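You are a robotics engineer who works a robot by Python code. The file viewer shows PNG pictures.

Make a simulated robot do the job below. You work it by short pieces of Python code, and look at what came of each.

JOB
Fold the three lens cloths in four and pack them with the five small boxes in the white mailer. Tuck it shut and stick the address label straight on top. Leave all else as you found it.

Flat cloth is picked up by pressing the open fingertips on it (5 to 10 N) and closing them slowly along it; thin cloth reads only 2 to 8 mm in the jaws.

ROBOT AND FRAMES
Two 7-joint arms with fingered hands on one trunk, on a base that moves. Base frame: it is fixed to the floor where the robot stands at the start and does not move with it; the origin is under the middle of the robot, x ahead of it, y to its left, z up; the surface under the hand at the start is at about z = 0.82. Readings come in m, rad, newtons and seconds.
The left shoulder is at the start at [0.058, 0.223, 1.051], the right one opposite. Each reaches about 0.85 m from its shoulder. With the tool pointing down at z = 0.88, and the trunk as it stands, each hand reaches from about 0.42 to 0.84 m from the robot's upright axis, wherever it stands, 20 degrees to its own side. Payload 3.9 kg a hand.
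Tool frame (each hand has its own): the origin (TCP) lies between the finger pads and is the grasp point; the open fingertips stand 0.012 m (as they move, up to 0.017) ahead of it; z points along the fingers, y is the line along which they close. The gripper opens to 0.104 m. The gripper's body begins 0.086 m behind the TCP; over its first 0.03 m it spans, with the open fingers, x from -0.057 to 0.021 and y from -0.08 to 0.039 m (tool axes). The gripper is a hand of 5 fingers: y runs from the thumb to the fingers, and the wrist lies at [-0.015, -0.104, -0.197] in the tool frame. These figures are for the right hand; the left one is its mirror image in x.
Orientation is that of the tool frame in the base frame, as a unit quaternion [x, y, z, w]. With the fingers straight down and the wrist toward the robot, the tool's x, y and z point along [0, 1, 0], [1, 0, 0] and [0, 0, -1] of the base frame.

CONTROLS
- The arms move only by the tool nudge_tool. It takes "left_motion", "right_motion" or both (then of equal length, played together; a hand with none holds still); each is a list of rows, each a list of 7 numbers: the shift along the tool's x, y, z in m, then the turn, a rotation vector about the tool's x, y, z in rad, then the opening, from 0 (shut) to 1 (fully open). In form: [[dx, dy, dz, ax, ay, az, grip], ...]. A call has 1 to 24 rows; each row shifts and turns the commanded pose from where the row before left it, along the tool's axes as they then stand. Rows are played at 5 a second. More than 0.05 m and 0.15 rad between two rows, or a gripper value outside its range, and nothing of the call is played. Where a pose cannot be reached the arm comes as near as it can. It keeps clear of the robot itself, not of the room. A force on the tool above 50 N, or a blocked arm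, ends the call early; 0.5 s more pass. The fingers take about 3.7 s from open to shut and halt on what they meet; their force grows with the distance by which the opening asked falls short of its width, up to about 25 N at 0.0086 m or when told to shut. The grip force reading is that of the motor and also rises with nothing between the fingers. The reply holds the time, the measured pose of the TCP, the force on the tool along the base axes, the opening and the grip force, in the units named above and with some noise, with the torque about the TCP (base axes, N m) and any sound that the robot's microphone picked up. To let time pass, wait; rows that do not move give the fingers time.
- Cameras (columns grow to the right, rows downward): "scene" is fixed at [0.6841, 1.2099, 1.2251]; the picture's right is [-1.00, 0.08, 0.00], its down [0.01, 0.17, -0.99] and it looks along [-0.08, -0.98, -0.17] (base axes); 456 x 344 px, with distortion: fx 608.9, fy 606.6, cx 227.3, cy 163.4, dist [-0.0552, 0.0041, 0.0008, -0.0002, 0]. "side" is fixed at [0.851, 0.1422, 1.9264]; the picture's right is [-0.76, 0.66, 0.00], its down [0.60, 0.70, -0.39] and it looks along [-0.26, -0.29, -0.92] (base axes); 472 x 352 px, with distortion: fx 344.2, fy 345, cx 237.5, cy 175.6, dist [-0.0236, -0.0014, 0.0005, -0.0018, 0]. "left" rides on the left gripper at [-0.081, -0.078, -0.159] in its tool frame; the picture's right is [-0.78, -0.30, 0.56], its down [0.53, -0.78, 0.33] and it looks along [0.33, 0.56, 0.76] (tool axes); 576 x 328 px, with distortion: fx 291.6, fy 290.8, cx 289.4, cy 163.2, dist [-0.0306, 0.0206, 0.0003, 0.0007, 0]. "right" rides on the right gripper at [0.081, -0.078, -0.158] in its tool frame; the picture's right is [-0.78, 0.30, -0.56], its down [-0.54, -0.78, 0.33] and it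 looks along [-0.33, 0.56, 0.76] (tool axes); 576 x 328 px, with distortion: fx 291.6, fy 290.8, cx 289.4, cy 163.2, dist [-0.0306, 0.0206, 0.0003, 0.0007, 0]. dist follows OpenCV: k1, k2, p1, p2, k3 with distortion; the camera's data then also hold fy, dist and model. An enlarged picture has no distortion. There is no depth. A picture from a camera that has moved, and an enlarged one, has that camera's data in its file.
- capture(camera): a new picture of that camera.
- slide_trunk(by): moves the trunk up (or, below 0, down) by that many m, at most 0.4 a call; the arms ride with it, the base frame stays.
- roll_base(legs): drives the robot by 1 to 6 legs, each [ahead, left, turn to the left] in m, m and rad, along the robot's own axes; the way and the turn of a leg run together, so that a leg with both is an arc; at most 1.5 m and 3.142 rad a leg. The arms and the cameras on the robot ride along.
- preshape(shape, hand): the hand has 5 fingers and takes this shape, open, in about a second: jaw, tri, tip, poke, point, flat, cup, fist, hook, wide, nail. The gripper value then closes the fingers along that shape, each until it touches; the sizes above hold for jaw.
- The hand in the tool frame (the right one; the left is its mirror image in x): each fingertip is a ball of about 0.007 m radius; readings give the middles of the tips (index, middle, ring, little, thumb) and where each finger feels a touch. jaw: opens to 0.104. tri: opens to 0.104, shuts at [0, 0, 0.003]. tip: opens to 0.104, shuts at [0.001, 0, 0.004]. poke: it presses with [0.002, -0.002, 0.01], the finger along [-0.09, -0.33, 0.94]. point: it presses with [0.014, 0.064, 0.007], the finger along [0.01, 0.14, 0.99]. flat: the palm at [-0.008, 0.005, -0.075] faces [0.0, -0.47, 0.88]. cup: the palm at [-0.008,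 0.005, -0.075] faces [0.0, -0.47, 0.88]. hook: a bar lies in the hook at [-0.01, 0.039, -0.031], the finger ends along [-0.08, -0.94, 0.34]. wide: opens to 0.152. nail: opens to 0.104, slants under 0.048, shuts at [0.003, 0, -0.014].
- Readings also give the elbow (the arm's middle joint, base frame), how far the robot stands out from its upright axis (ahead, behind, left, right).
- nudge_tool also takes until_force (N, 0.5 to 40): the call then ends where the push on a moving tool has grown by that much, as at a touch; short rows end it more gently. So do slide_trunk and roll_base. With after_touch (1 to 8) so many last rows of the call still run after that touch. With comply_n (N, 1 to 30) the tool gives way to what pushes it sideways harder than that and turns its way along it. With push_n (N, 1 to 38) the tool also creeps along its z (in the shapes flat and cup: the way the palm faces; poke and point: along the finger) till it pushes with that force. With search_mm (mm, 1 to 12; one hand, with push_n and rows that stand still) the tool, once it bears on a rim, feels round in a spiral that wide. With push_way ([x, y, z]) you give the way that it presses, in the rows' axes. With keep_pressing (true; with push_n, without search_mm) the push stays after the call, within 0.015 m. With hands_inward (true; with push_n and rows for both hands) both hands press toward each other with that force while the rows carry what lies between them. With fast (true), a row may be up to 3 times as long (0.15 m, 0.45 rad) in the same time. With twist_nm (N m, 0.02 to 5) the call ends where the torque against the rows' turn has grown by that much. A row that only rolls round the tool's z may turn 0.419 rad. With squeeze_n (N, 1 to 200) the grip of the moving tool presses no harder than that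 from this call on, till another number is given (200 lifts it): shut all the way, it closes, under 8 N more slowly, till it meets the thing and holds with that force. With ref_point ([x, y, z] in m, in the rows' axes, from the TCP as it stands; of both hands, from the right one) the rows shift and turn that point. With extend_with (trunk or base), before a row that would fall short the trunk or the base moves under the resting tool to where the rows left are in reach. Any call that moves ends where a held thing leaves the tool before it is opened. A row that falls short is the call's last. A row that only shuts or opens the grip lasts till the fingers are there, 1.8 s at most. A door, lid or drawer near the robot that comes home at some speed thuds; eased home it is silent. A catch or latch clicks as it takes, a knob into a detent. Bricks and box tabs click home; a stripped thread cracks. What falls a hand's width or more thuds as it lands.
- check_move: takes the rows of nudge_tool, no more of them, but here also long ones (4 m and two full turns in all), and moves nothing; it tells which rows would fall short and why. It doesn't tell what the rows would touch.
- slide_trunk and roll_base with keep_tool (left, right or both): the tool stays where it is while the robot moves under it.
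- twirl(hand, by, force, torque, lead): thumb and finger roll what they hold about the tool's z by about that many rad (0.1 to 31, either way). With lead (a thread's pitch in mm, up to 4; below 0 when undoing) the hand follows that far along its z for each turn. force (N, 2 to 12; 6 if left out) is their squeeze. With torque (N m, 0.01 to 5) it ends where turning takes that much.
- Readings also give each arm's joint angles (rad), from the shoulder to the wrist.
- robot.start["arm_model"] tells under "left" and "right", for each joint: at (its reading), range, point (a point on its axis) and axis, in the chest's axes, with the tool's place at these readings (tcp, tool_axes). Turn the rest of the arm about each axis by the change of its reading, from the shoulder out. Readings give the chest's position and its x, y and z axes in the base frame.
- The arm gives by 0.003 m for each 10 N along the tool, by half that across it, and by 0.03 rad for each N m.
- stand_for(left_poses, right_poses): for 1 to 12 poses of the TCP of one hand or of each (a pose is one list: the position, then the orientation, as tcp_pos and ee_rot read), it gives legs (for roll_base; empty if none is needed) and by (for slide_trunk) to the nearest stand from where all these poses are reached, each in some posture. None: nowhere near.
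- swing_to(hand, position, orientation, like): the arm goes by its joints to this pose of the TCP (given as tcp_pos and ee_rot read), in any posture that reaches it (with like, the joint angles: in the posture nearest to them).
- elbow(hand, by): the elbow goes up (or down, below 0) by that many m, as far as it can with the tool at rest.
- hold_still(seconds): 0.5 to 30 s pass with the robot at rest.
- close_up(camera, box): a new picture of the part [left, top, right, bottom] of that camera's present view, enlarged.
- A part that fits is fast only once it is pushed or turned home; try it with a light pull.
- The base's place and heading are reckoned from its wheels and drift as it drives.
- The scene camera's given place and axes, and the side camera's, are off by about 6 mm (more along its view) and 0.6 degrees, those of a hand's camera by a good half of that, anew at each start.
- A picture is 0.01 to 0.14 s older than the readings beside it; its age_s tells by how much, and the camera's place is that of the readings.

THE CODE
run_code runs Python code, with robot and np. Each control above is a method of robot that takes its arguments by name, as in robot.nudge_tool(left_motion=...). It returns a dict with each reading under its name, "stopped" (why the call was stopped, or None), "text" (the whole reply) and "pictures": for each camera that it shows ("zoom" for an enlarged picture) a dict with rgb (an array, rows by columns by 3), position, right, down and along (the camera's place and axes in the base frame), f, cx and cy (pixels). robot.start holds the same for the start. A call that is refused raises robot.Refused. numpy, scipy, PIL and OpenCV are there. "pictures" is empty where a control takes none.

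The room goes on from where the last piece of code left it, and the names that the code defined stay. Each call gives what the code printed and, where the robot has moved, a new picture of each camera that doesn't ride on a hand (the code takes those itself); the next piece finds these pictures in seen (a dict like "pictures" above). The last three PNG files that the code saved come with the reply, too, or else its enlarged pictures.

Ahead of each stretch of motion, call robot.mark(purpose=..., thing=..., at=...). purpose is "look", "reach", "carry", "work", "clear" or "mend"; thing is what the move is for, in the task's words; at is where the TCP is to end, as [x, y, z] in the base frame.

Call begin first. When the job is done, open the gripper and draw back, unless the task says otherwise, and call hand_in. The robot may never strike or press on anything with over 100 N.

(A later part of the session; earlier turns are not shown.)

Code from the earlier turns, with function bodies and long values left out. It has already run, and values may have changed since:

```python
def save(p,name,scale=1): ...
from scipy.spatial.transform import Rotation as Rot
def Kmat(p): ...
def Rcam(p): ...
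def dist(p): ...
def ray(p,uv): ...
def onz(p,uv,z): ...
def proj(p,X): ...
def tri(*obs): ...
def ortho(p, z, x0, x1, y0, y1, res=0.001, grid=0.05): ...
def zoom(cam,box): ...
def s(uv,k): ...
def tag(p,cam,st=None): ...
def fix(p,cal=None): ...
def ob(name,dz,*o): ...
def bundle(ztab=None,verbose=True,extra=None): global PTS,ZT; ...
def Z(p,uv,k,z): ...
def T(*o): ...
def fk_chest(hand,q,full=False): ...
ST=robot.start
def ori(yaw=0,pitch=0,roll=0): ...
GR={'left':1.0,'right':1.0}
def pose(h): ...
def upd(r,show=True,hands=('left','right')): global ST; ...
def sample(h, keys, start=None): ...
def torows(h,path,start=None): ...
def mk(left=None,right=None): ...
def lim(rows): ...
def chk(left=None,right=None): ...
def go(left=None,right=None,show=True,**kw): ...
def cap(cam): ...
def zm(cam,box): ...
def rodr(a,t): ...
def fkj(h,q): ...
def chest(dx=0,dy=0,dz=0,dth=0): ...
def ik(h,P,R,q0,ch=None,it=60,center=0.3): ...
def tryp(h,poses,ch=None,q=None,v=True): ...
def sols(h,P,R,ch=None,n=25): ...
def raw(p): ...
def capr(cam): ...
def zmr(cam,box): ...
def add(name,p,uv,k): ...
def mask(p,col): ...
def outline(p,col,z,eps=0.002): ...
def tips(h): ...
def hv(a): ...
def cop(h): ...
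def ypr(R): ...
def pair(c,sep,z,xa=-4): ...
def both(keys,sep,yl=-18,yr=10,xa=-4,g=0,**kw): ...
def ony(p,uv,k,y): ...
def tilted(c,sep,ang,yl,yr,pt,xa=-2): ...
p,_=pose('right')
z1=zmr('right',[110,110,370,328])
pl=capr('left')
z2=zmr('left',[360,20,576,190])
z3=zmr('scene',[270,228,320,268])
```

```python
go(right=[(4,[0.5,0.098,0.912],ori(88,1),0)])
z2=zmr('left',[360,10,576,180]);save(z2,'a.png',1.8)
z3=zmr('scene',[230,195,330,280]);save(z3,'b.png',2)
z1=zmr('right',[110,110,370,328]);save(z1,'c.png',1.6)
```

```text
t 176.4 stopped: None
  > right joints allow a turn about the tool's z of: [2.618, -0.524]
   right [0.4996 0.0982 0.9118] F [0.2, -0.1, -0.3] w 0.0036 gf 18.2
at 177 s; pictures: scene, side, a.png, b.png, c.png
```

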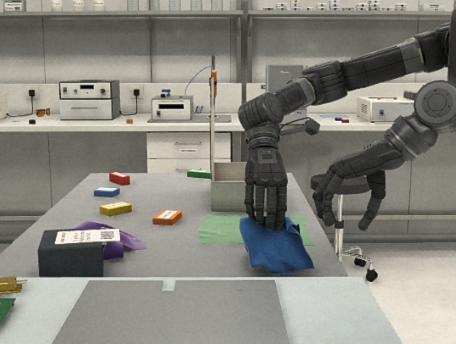

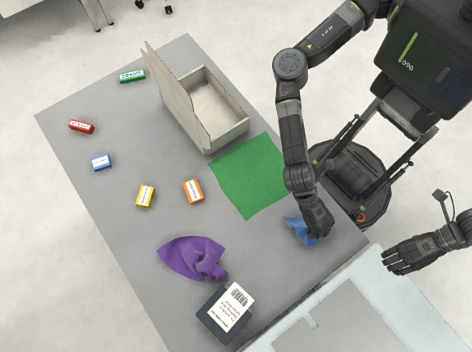

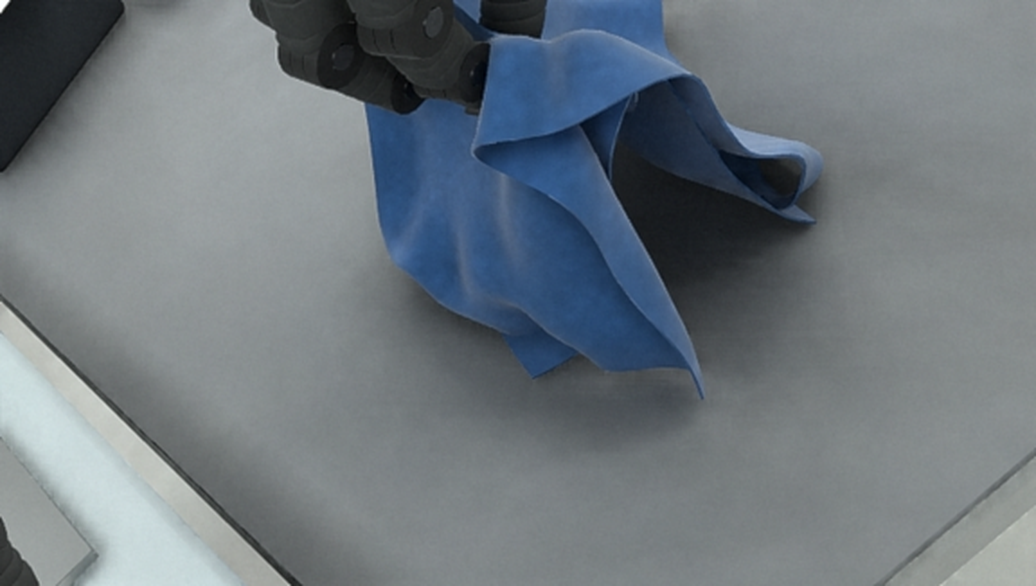

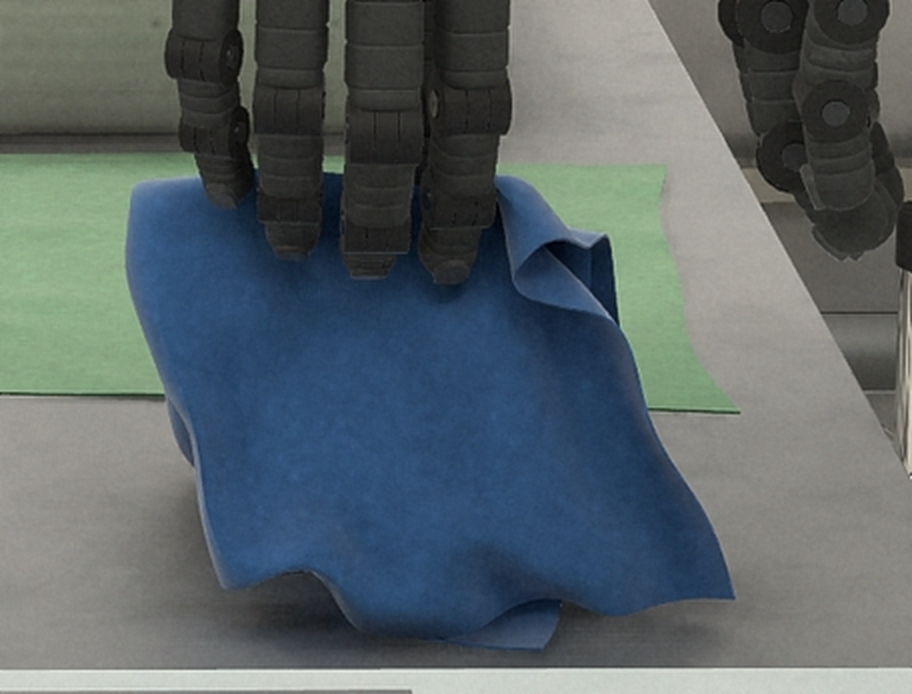

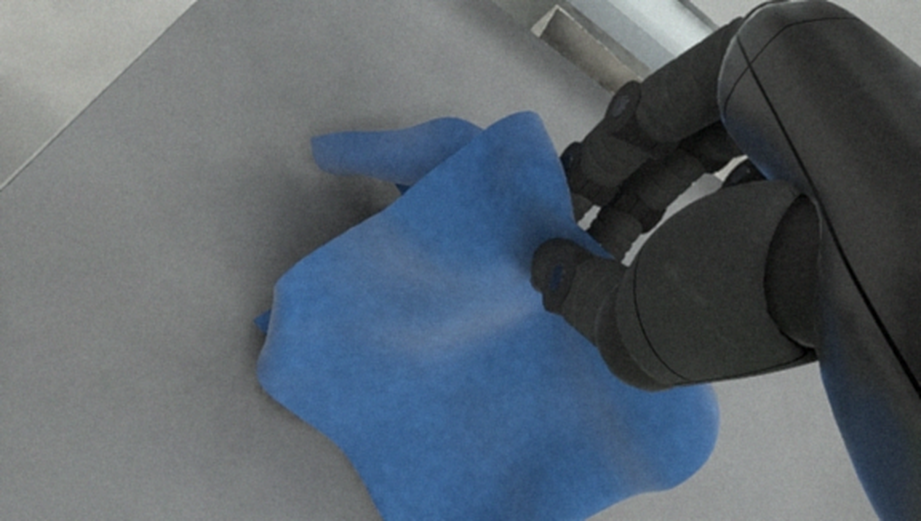

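```python
BA=-4.7; BC=np.array([0.488,-0.473,0]); ex,ey=hv(BA),hv(BA+90)
def B(a,b,z): return BC+a*ex+b*ey+np.array([0,0,z])
K=[(4,[0.485,0.06,0.995],ori(70,0),0),(7,[0.44,-0.2,1.045],ori(25,0),0),(8,B(-0.06,-0.05,1.04),ori(BA,0),0),(4,B(-0.066,-0.062,0.965),None,0)]
r=chk(right=K+[(1,B(0.024,-0.063,0.838),None,0),(1,B(0.05,-0.063,0.86),None,0)])
if 'every row' in r['text']:
    robot.mark(purpose='carry',thing='blue lens cloth into the mailer',at=list(B(0.024,-0.063,0.838)))
    go(right=K[:2],show=False)
    z3=zmr('scene',[230,110,350,230]);save(z3,'a.png',2)
    go(right=K[2:])
    pr=capr('right');save(pr,'b.png',1.7)
    zs=zmr('side',[165,50,265,165]);save(zs,'c.png',2)
    print(ST['right_joint angles'])
```

```text
rows right 25 max step 0.156 turn 0.112
every row is in reach
right fingertips at the last pose, as now bent (base frame): [[0.544, -0.534, 0.857], [0.54, -0.552, 0.857], [0.533, -0.568, 0.86], [0.534, -0.583, 0.873], [0.529, -0.538, 0.86]]
Traceback (most recent call last):
  File "code81", line 8, in <module>
    go(right=K[:2],show=False)
    ~~^^^^^^^^^^^^^^^^^^^^^^^^
  File "code10", line 52, in go
    assert np.linalg.norm(a[:,:3],axis=1).max()<=0.05*m and np.linalg.norm(a[:,3:6],axis=1).max()<=0.15*m,(h,np.linalg.norm(a[:,:3],axis=1).max(),np.linalg.norm(a[:,3:6],axis=1).max())
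           ^^^^^^^^^^^^^^^^^^^^^^^^^^^^^^^^^^^^^^^^^^^^^^^^^^^^^^^^^^^^^^^^^^^^^^^^^^^^^^^^^^^^^^^^^^^^^^
AssertionError: ('right', np.float64(0.05344061066222299), np.float64(0.11219973762820704))
at 177 s; pictures: scene, side
```

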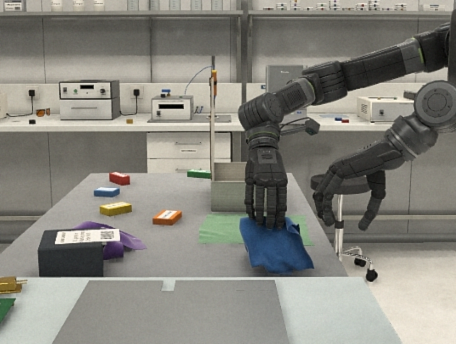

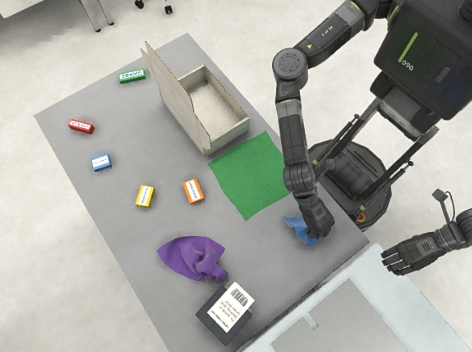

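```python
_mk=mk
def mk(left=None,right=None,m=None):
    for k in np.arange(1,6,0.1):
        f=lambda K:[(int(np.ceil(n*k-1e-9)),)+tuple(o) for n,*o in K] if K else K
        rows,paths,n=_mk(f(left),f(right))
        if m is None or all(np.linalg.norm(np.array(r)[:,:3],axis=1).max()<=0.0495*m and np.linalg.norm(np.array(r)[:,3:6],axis=1).max()<=0.148*m for r in rows.values()): break
    return rows,paths,n
def go(left=None,right=None,show=True,**kw):
    rows,paths,n=mk(left,right,3 if kw.get('fast') else 1)
    k=int(np.ceil(n/24)); m=int(np.ceil(n/k))
    for i in range(0,n,m):
        r=robot.nudge_tool(**{h+'_motion':v[i:i+m] for h,v in rows.items()},**kw)
        for h in rows: GR[h]=rows[h][min(n,i+m)-1][6]
        odd=bool(r['stopped']) or any(w in r['text'] for w in ('short','sound','heard'))
        upd(r,(show and i+m>=n) or odd,hands=tuple(rows))
        if r['stopped']: break
    for h in rows:
        p,R=pose(h); e=p-paths[h][-1][0]; a=Rot.from_matrix(R.T@paths[h][-1][1]).magnitude()
        if show and (np.linalg.norm(e)>0.002 or a>0.02): print('   off target',h,e,round(a,3))
    return r
go(right=[(4,[0.485,0.06,0.995],ori(70,0),0),(8,[0.44,-0.2,1.045],ori(25,0),0),(9,B(-0.062,-0.058,1.03),ori(BA,0),0)])
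z3=zmr('scene',[215,110,315,220]);save(z3,'a.png',2)
pr=capr('right');save(pr,'b.png',1.7)
zs=zmr('side',[165,50,265,165]);save(zs,'c.png',2)
print(ST['right_joint angles'])
```

```text
t 182.1 stopped: None
  > right joints allow a turn about the tool's z of: [2.967, -2.793]
   right [ 0.4223 -0.5252  1.0304] F [-0.1, -0.3, 0.0] w 0.0036 gf 17.9
[1.527, 1.614, -1.595, 1.749, 1.389, -0.876, 0.281]
at 182 s; pictures: scene, side, a.png, b.png, c.png
```

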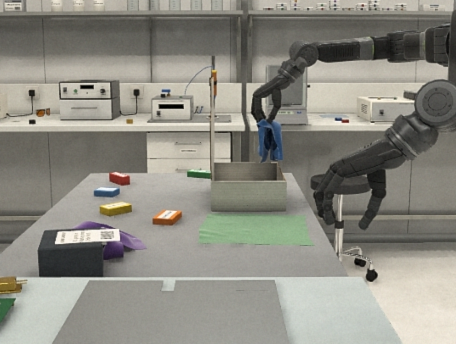

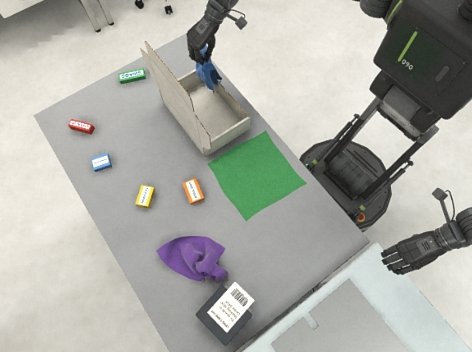

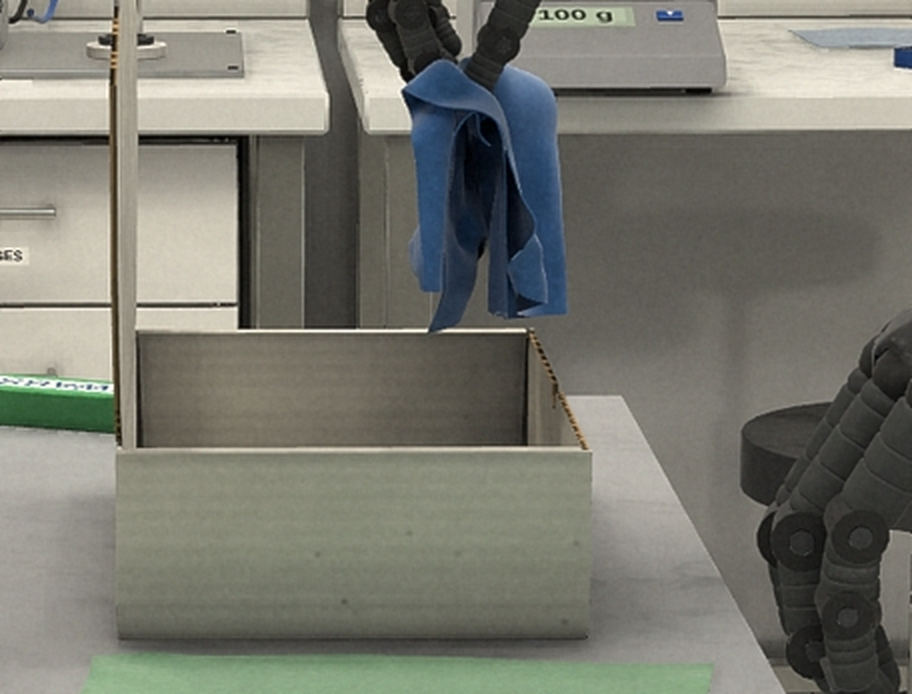

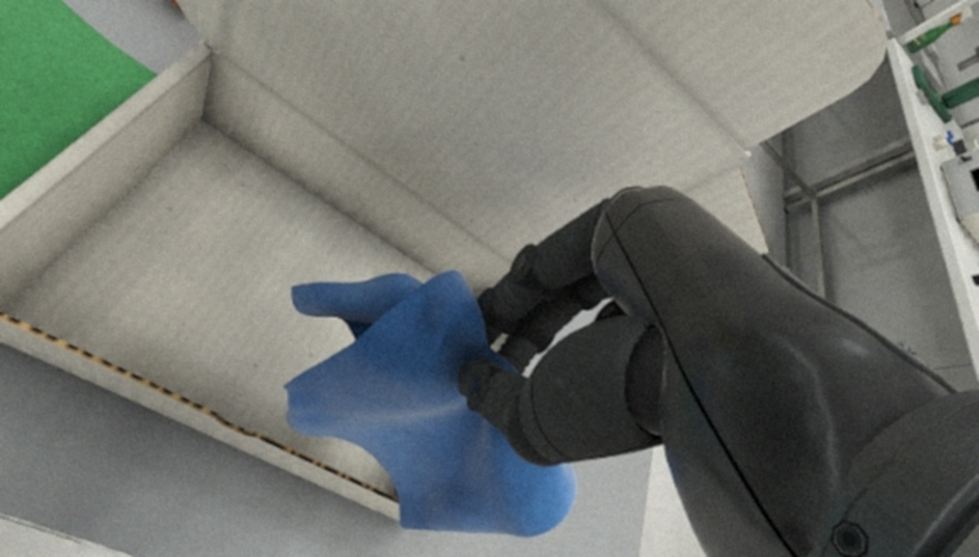

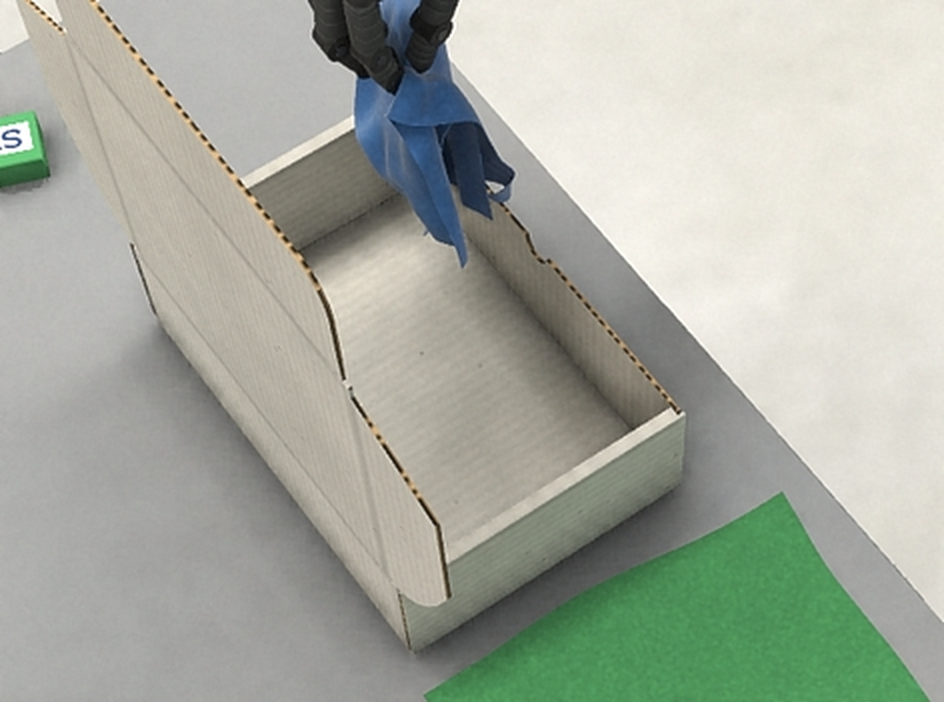

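```python
go(right=[(3,B(-0.04,-0.06,0.99),None,0),(3,B(-0.06,-0.06,0.945),None,0),(5,B(-0.012,-0.06,0.888),None,0),(5,B(0.032,-0.06,0.84),ori(BA,2),0)])
pr=capr('right');save(pr,'b.png',1.7)
zs=zmr('side',[170,55,250,130]);save(zs,'c.png',2)
```

```text
t 186.3 stopped: None
  > right joints allow a turn about the tool's z of: [0.0, 0.0]
   right [ 0.5154 -0.5351  0.8407] F [-0.1, -0.1, 0.4] w 0.0036 gf 18.4
at 186 s; pictures: scene, side, b.png, c.png
```

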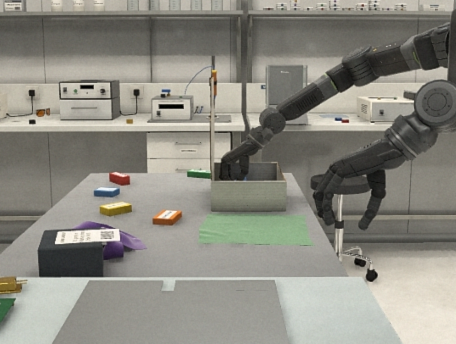

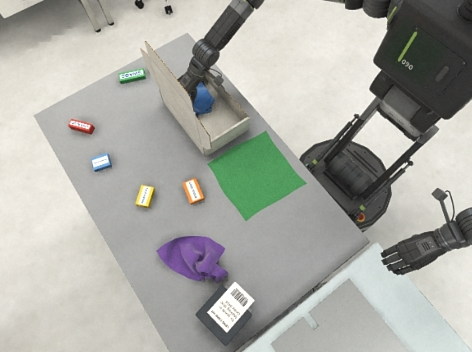

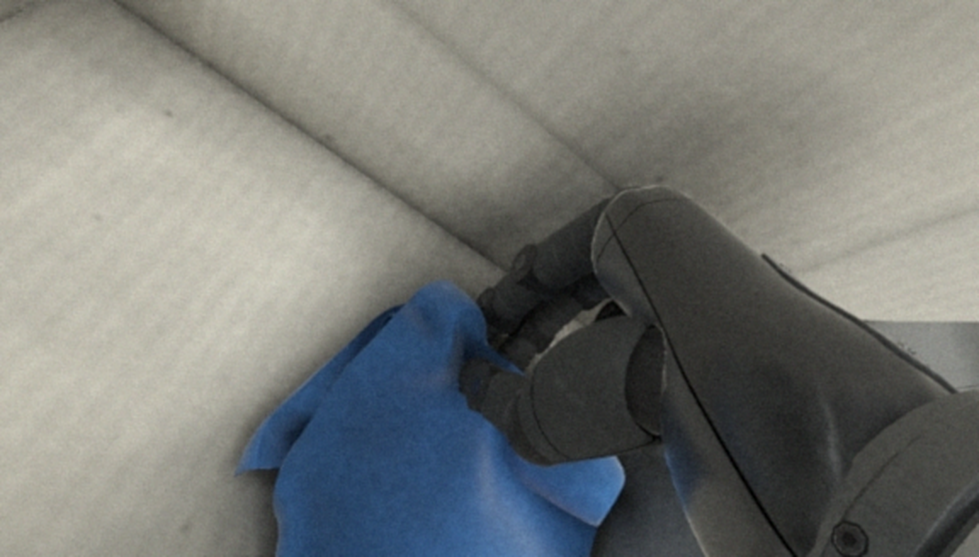

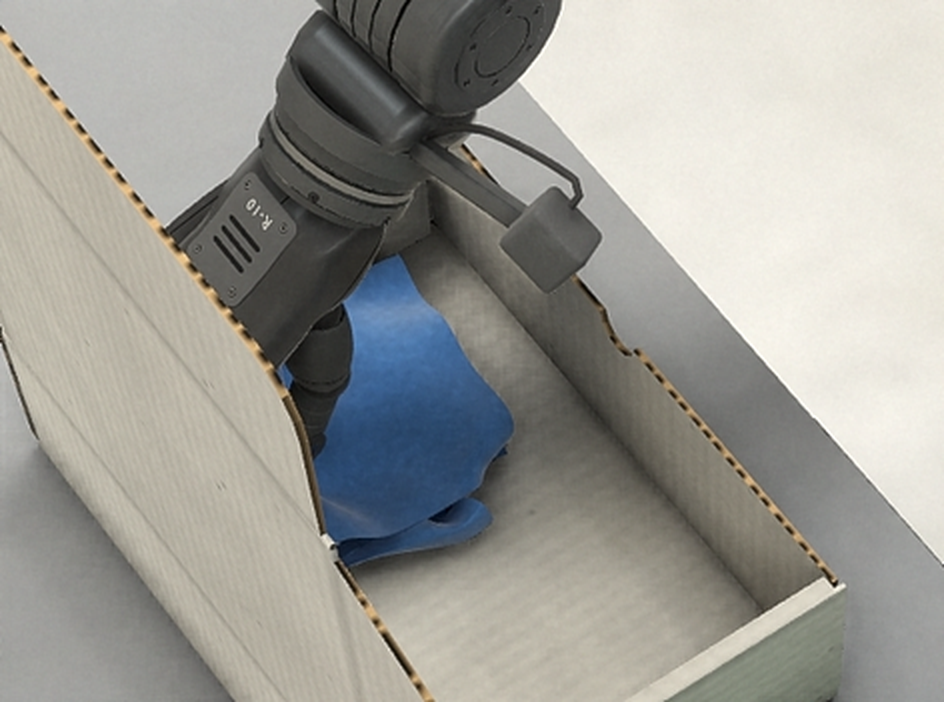

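```python
pr=capr('right'); ps=capr('side')
save(pr,'r.png',2)
print(proj(fix(ps),B(0,0,0.83)))
```

```text
[[205.2882 113.6799]]
at 186 s; pictures: r.png
```

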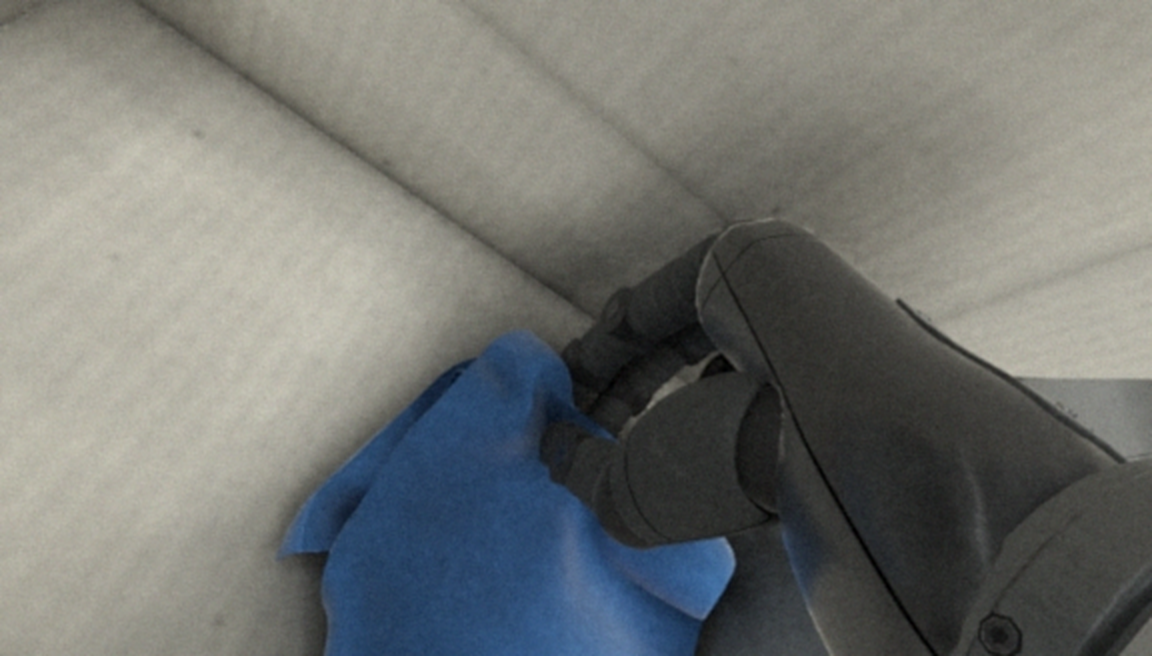

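```python
z1=zmr('side',[175,85,255,145]); save(z1,'z1.png',2)
save(ps,'side.png',2)
save(ortho(fix(pr),0.828,0.38,0.62,-0.64,-0.32,0.0004),'o.png')
print(z1['rgb'].shape)
```

```text
(351, 472, 3)
at 186 s; pictures: z1.png, side.png, o.png
```

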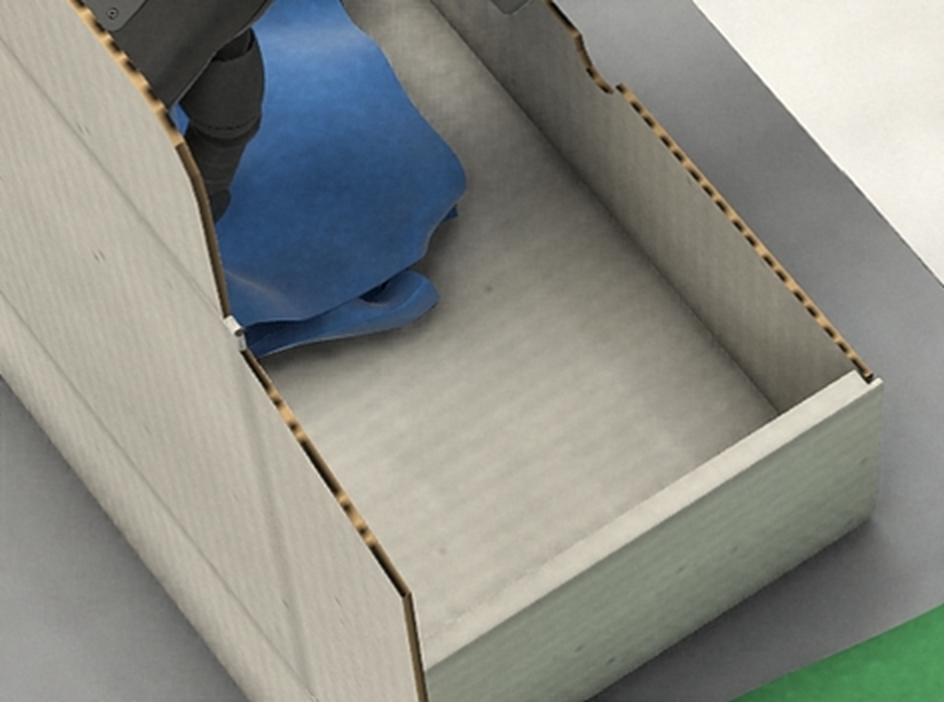

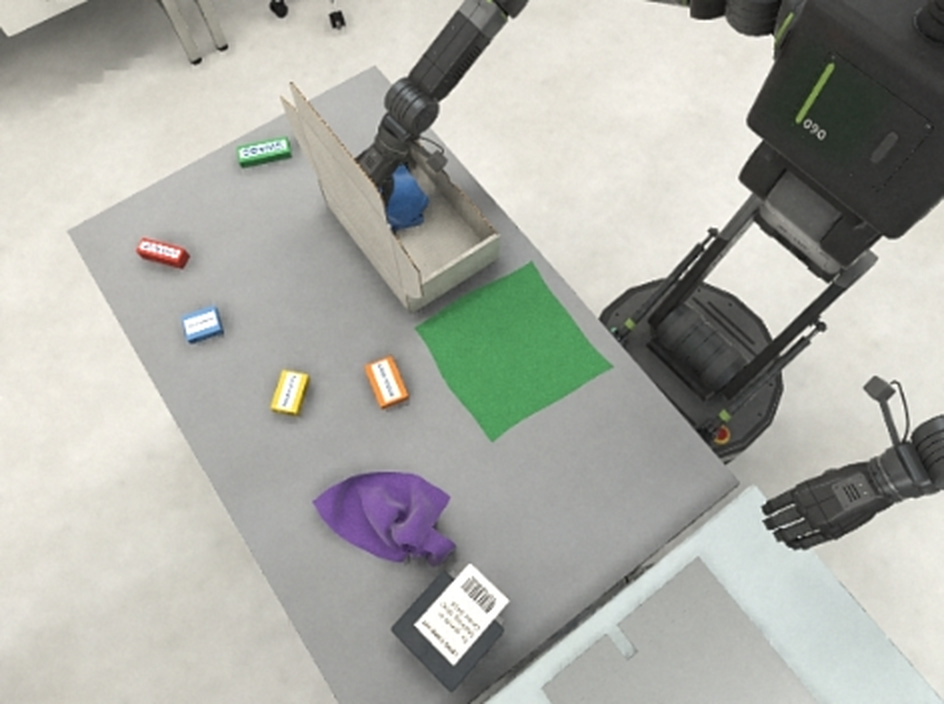

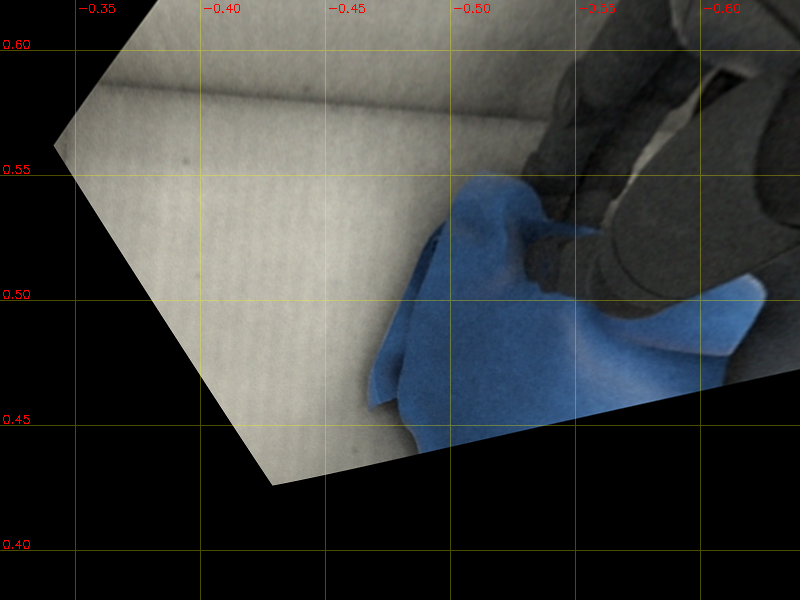

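```python
z1=zmr('side',[182,75,232,122]); save(z1,'z1.png',2)
z2=zmr('right',[120,150,380,328]); save(z2,'z2.png',2)
save(ortho(fix(z1),0.832,0.36,0.60,-0.66,-0.40,0.0004),'o.png')
```

```text
at 186 s; pictures: z1.png, z2.png, o.png
```

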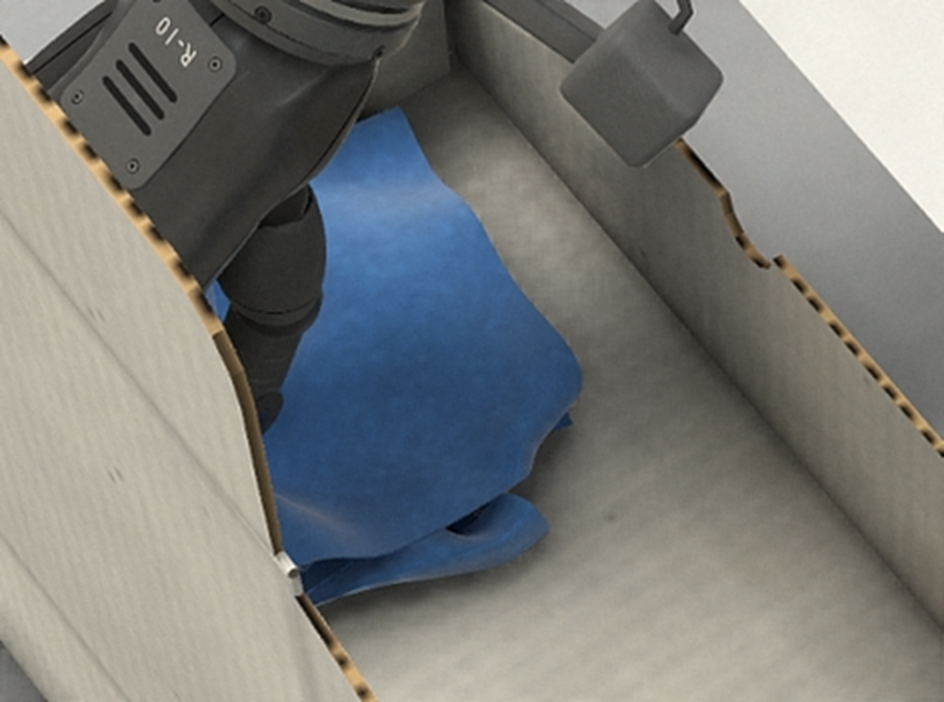

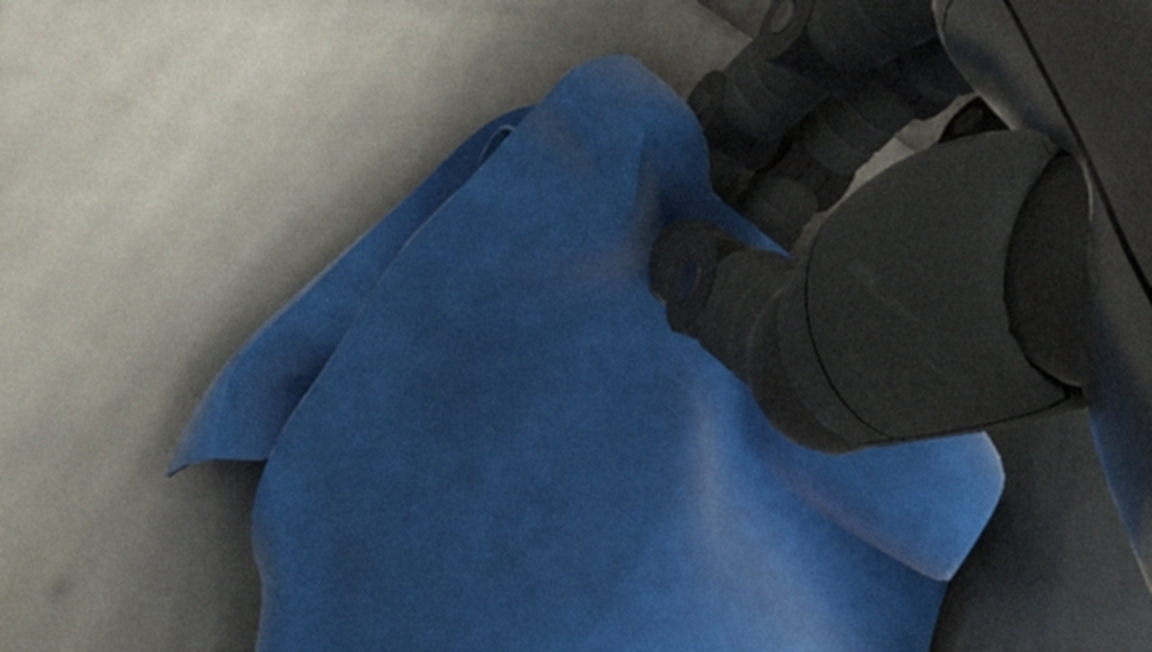

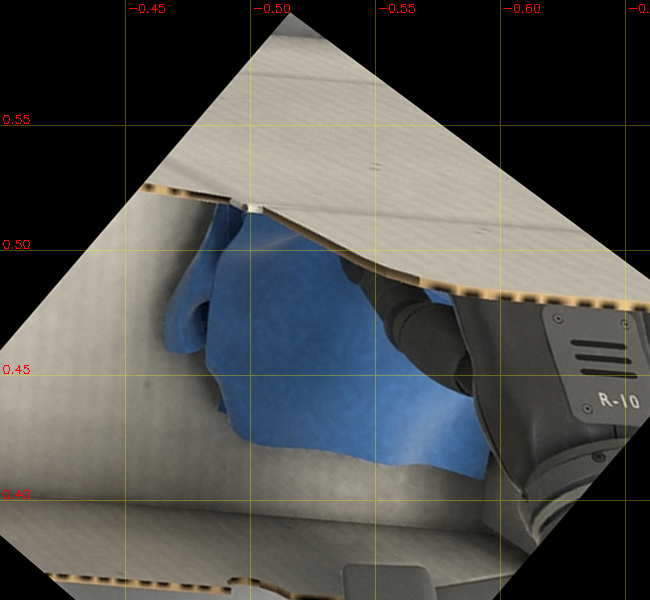

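```python
print(ST['right_joint_pos'] if 'right_joint_pos' in ST else [k for k in ST])
Rb=ori(BA,2)
path=[(4,B(-0.03,-0.06,0.93),Rb,0),(3,B(-0.06,-0.06,1.02),Rb,0),(3,B(-0.125,-0.06,1.03),Rb,0),(2,B(-0.145,-0.06,0.97),Rb,0)]
chk(right=path)
```

```text
['stopped', 'text', 'time', 'left_tcp_pos', 'left_ee_rot', 'left_ft_force', 'left_moment', 'left_grip_width', 'left_grasp_force', 'left_shape', 'left_fingertips', 'left_joint angles', 'left_elbow', 'right_tcp_pos', 'right_ee_rot', 'right_ft_force', 'right_moment', 'right_grip_width', 'right_grasp_force', 'right_shape', 'right_fingertips', 'right_joint angles', 'right_elbow', 'trunk travel left (down, up)', 'robot x, y, heading', 'stands out', 'chest position', 'chest axes', 'pictures', 'arm_model', "left joints allow a turn about the tool's z of", "right joints allow a turn about the tool's z of", 'stopped in row 6 (left hand)', 'left_mean force', 'right_mean force', 'stopped in row 15 (right hand)', 'right_touch', 'left_touch']
  rows right 12 max step 0.042 turn 0.002
every row is in reach
right fingertips at the last pose, as now bent (base frame): [[0.349, -0.515, 0.966], [0.344, -0.532, 0.966], [0.338, -0.549, 0.97], [0.338, -0.564, 0.982], [0.333, -0.518, 0.968]]
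at 186 s; pictures: scene, side
```

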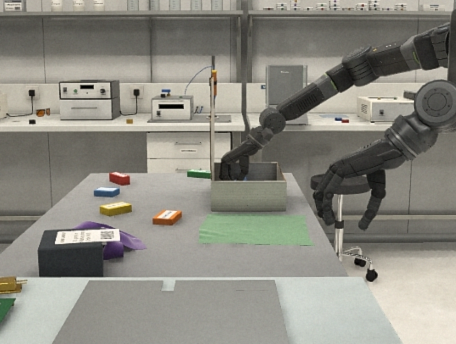

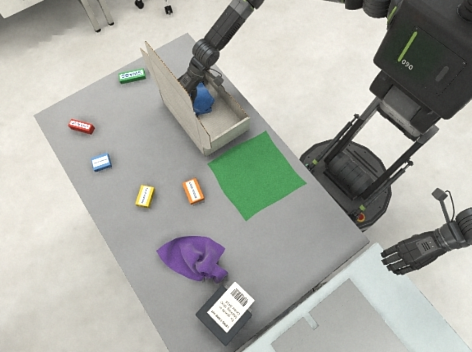

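```python
robot.mark(purpose='mend',thing='blue lens cloth',at=B(-0.125,-0.06,1.03).round(3).tolist())
r=go(right=path[:3])
print(ST['right_joint angles'])
sc=capr('scene'); uv=proj(fix(sc),pose('right')[0])[0]; print(uv)
z1=zmr('scene',[int(uv[0]-50),int(uv[1]-20),int(uv[0]+50),int(uv[1]+55)]); save(z1,'z1.png',2)
pr=capr('right'); save(pr,'r.png',2)
ps=capr('side'); uv=proj(fix(ps),pose('right')[0]-[0,0,0.05])[0]
z2=zmr('side',[int(uv[0]-40),int(uv[1]-30),int(uv[0]+40),int(uv[1]+30)]); save(z2,'z2.png',2)
```

```text
t 189.5 stopped: None
  > right joints allow a turn about the tool's z of: [2.618, -3.142]
   right [ 0.3561 -0.5225  1.0287] F [-0.2, -0.5, 0.0] w 0.0036 gf 18.2
   off target right [-0.0024  0.0001 -0.0013] 0.006
[1.511, 1.841, -1.618, 1.963, 1.356, -0.799, 0.291]
[290.6966 122.9513]
at 190 s; pictures: scene, side, z1.png, r.png, z2.png
```

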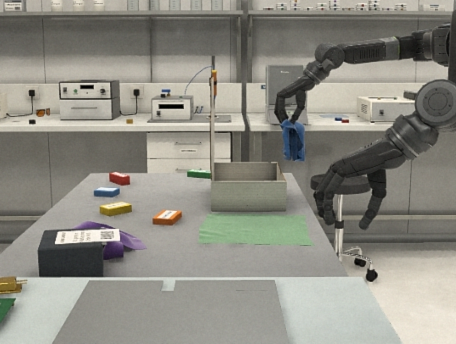

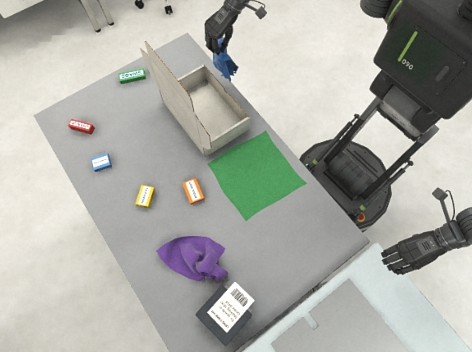

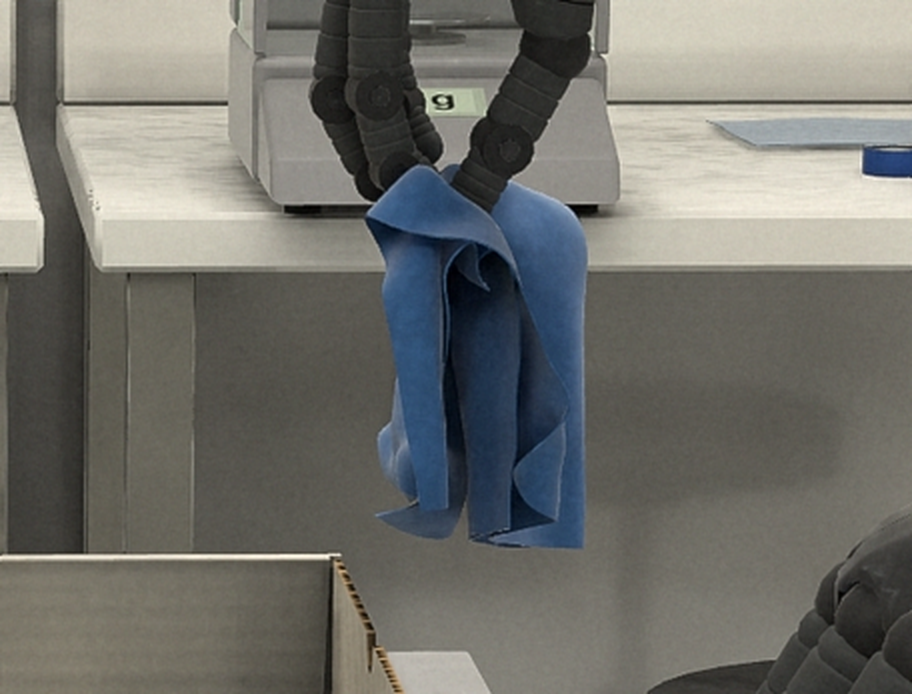

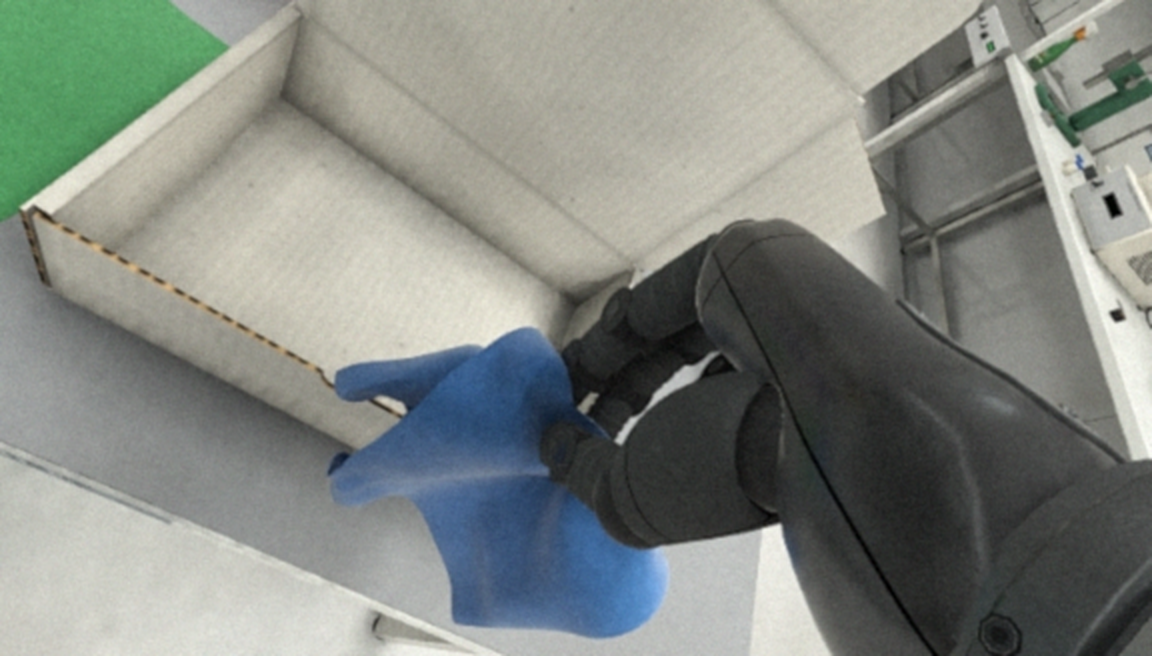

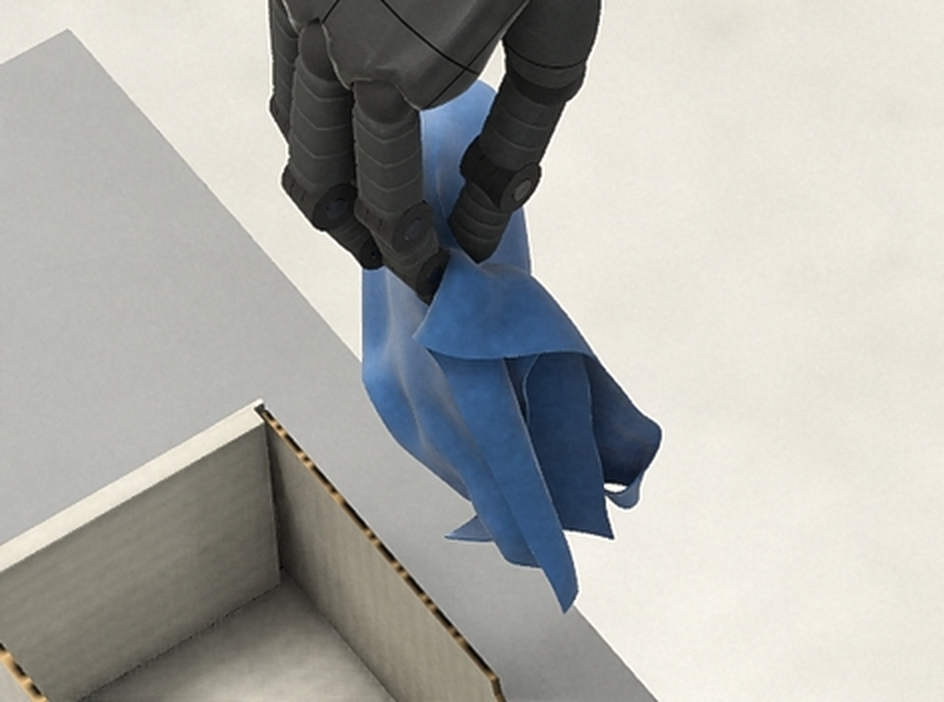

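```python
robot.mark(purpose='carry',thing='blue lens cloth',at=B(0.032,-0.06,0.84).round(3).tolist())
p1=[(2,B(-0.148,-0.06,0.985),Rb,0),(2,B(-0.14,-0.06,0.945),Rb,0),(4,B(-0.07,-0.06,0.932),Rb,0),(3,B(-0.04,-0.06,0.895),Rb,0),(3,B(-0.02,-0.06,0.862),Rb,0)]
chk(right=p1)
r=go(right=p1)
print(ST['right_joint angles'])
z1=zmr('side',[182,70,242,115]); save(z1,'z1.png',2)
pr=capr('right'); save(pr,'r.png',2)
```

```text
rows right 14 max step 0.027 turn 0.003
every row is in reach
right fingertips at the last pose, as now bent (base frame): [[0.476, -0.524, 0.859], [0.471, -0.542, 0.859], [0.465, -0.559, 0.863], [0.465, -0.574, 0.875], [0.46, -0.528, 0.861]]
t 193.8 stopped: None
  > right joints allow a turn about the tool's z of: [0.0, 0.0]
   right [ 0.4643 -0.531   0.8621] F [0.2, -0.1, -0.1] w 0.0036 gf 18.1
[1.319, 1.342, -1.904, 1.424, 1.279, -0.332, 0.426]
at 194 s; pictures: scene, side, z1.png, r.png
```

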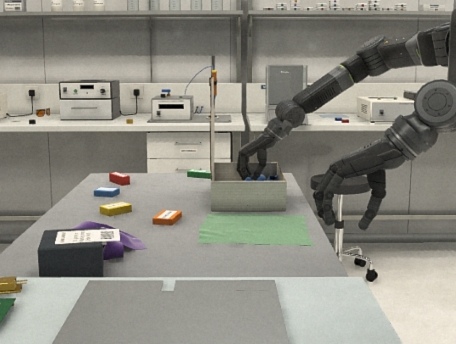

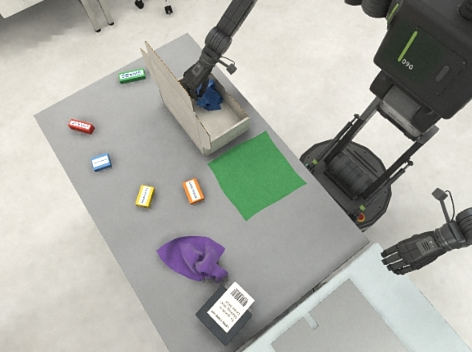

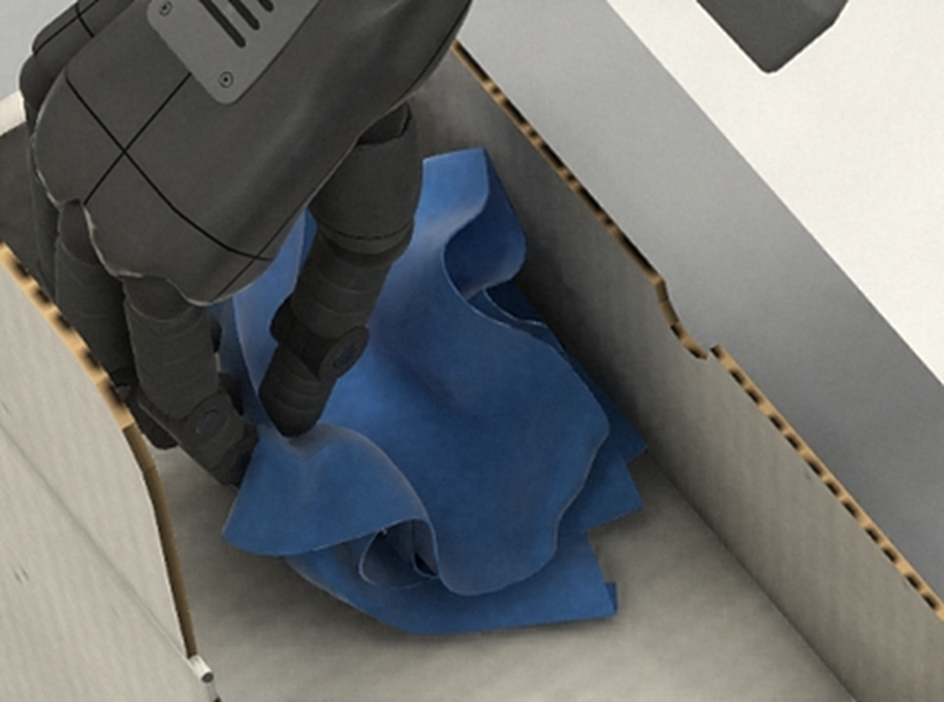

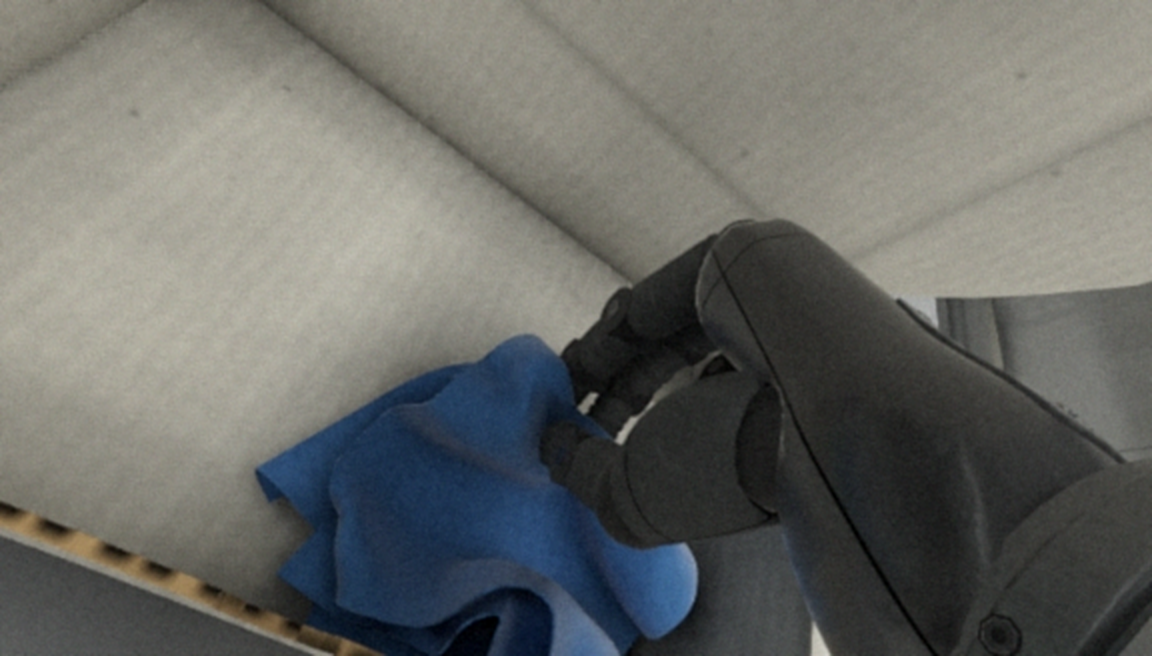

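```python
r=go(right=[(3,B(0.012,-0.06,0.847),Rb,0),(3,B(0.036,-0.06,0.840),Rb,0)])
z1=zmr('side',[182,75,232,122]); save(z1,'z1.png',2)
pr=capr('right'); save(pr,'r.png',2)
save(ortho(fix(z1),0.832,0.36,0.60,-0.66,-0.40,0.0004),'o.png')
```

```text
t 195.4 stopped: None
  > right joints allow a turn about the tool's z of: [0.0, 0.0]
   right [ 0.519  -0.5352  0.841 ] F [-0.6, -0.5, 0.5] w 0.0036 gf 17.8
at 195 s; pictures: scene, side, z1.png, r.png, o.png
```

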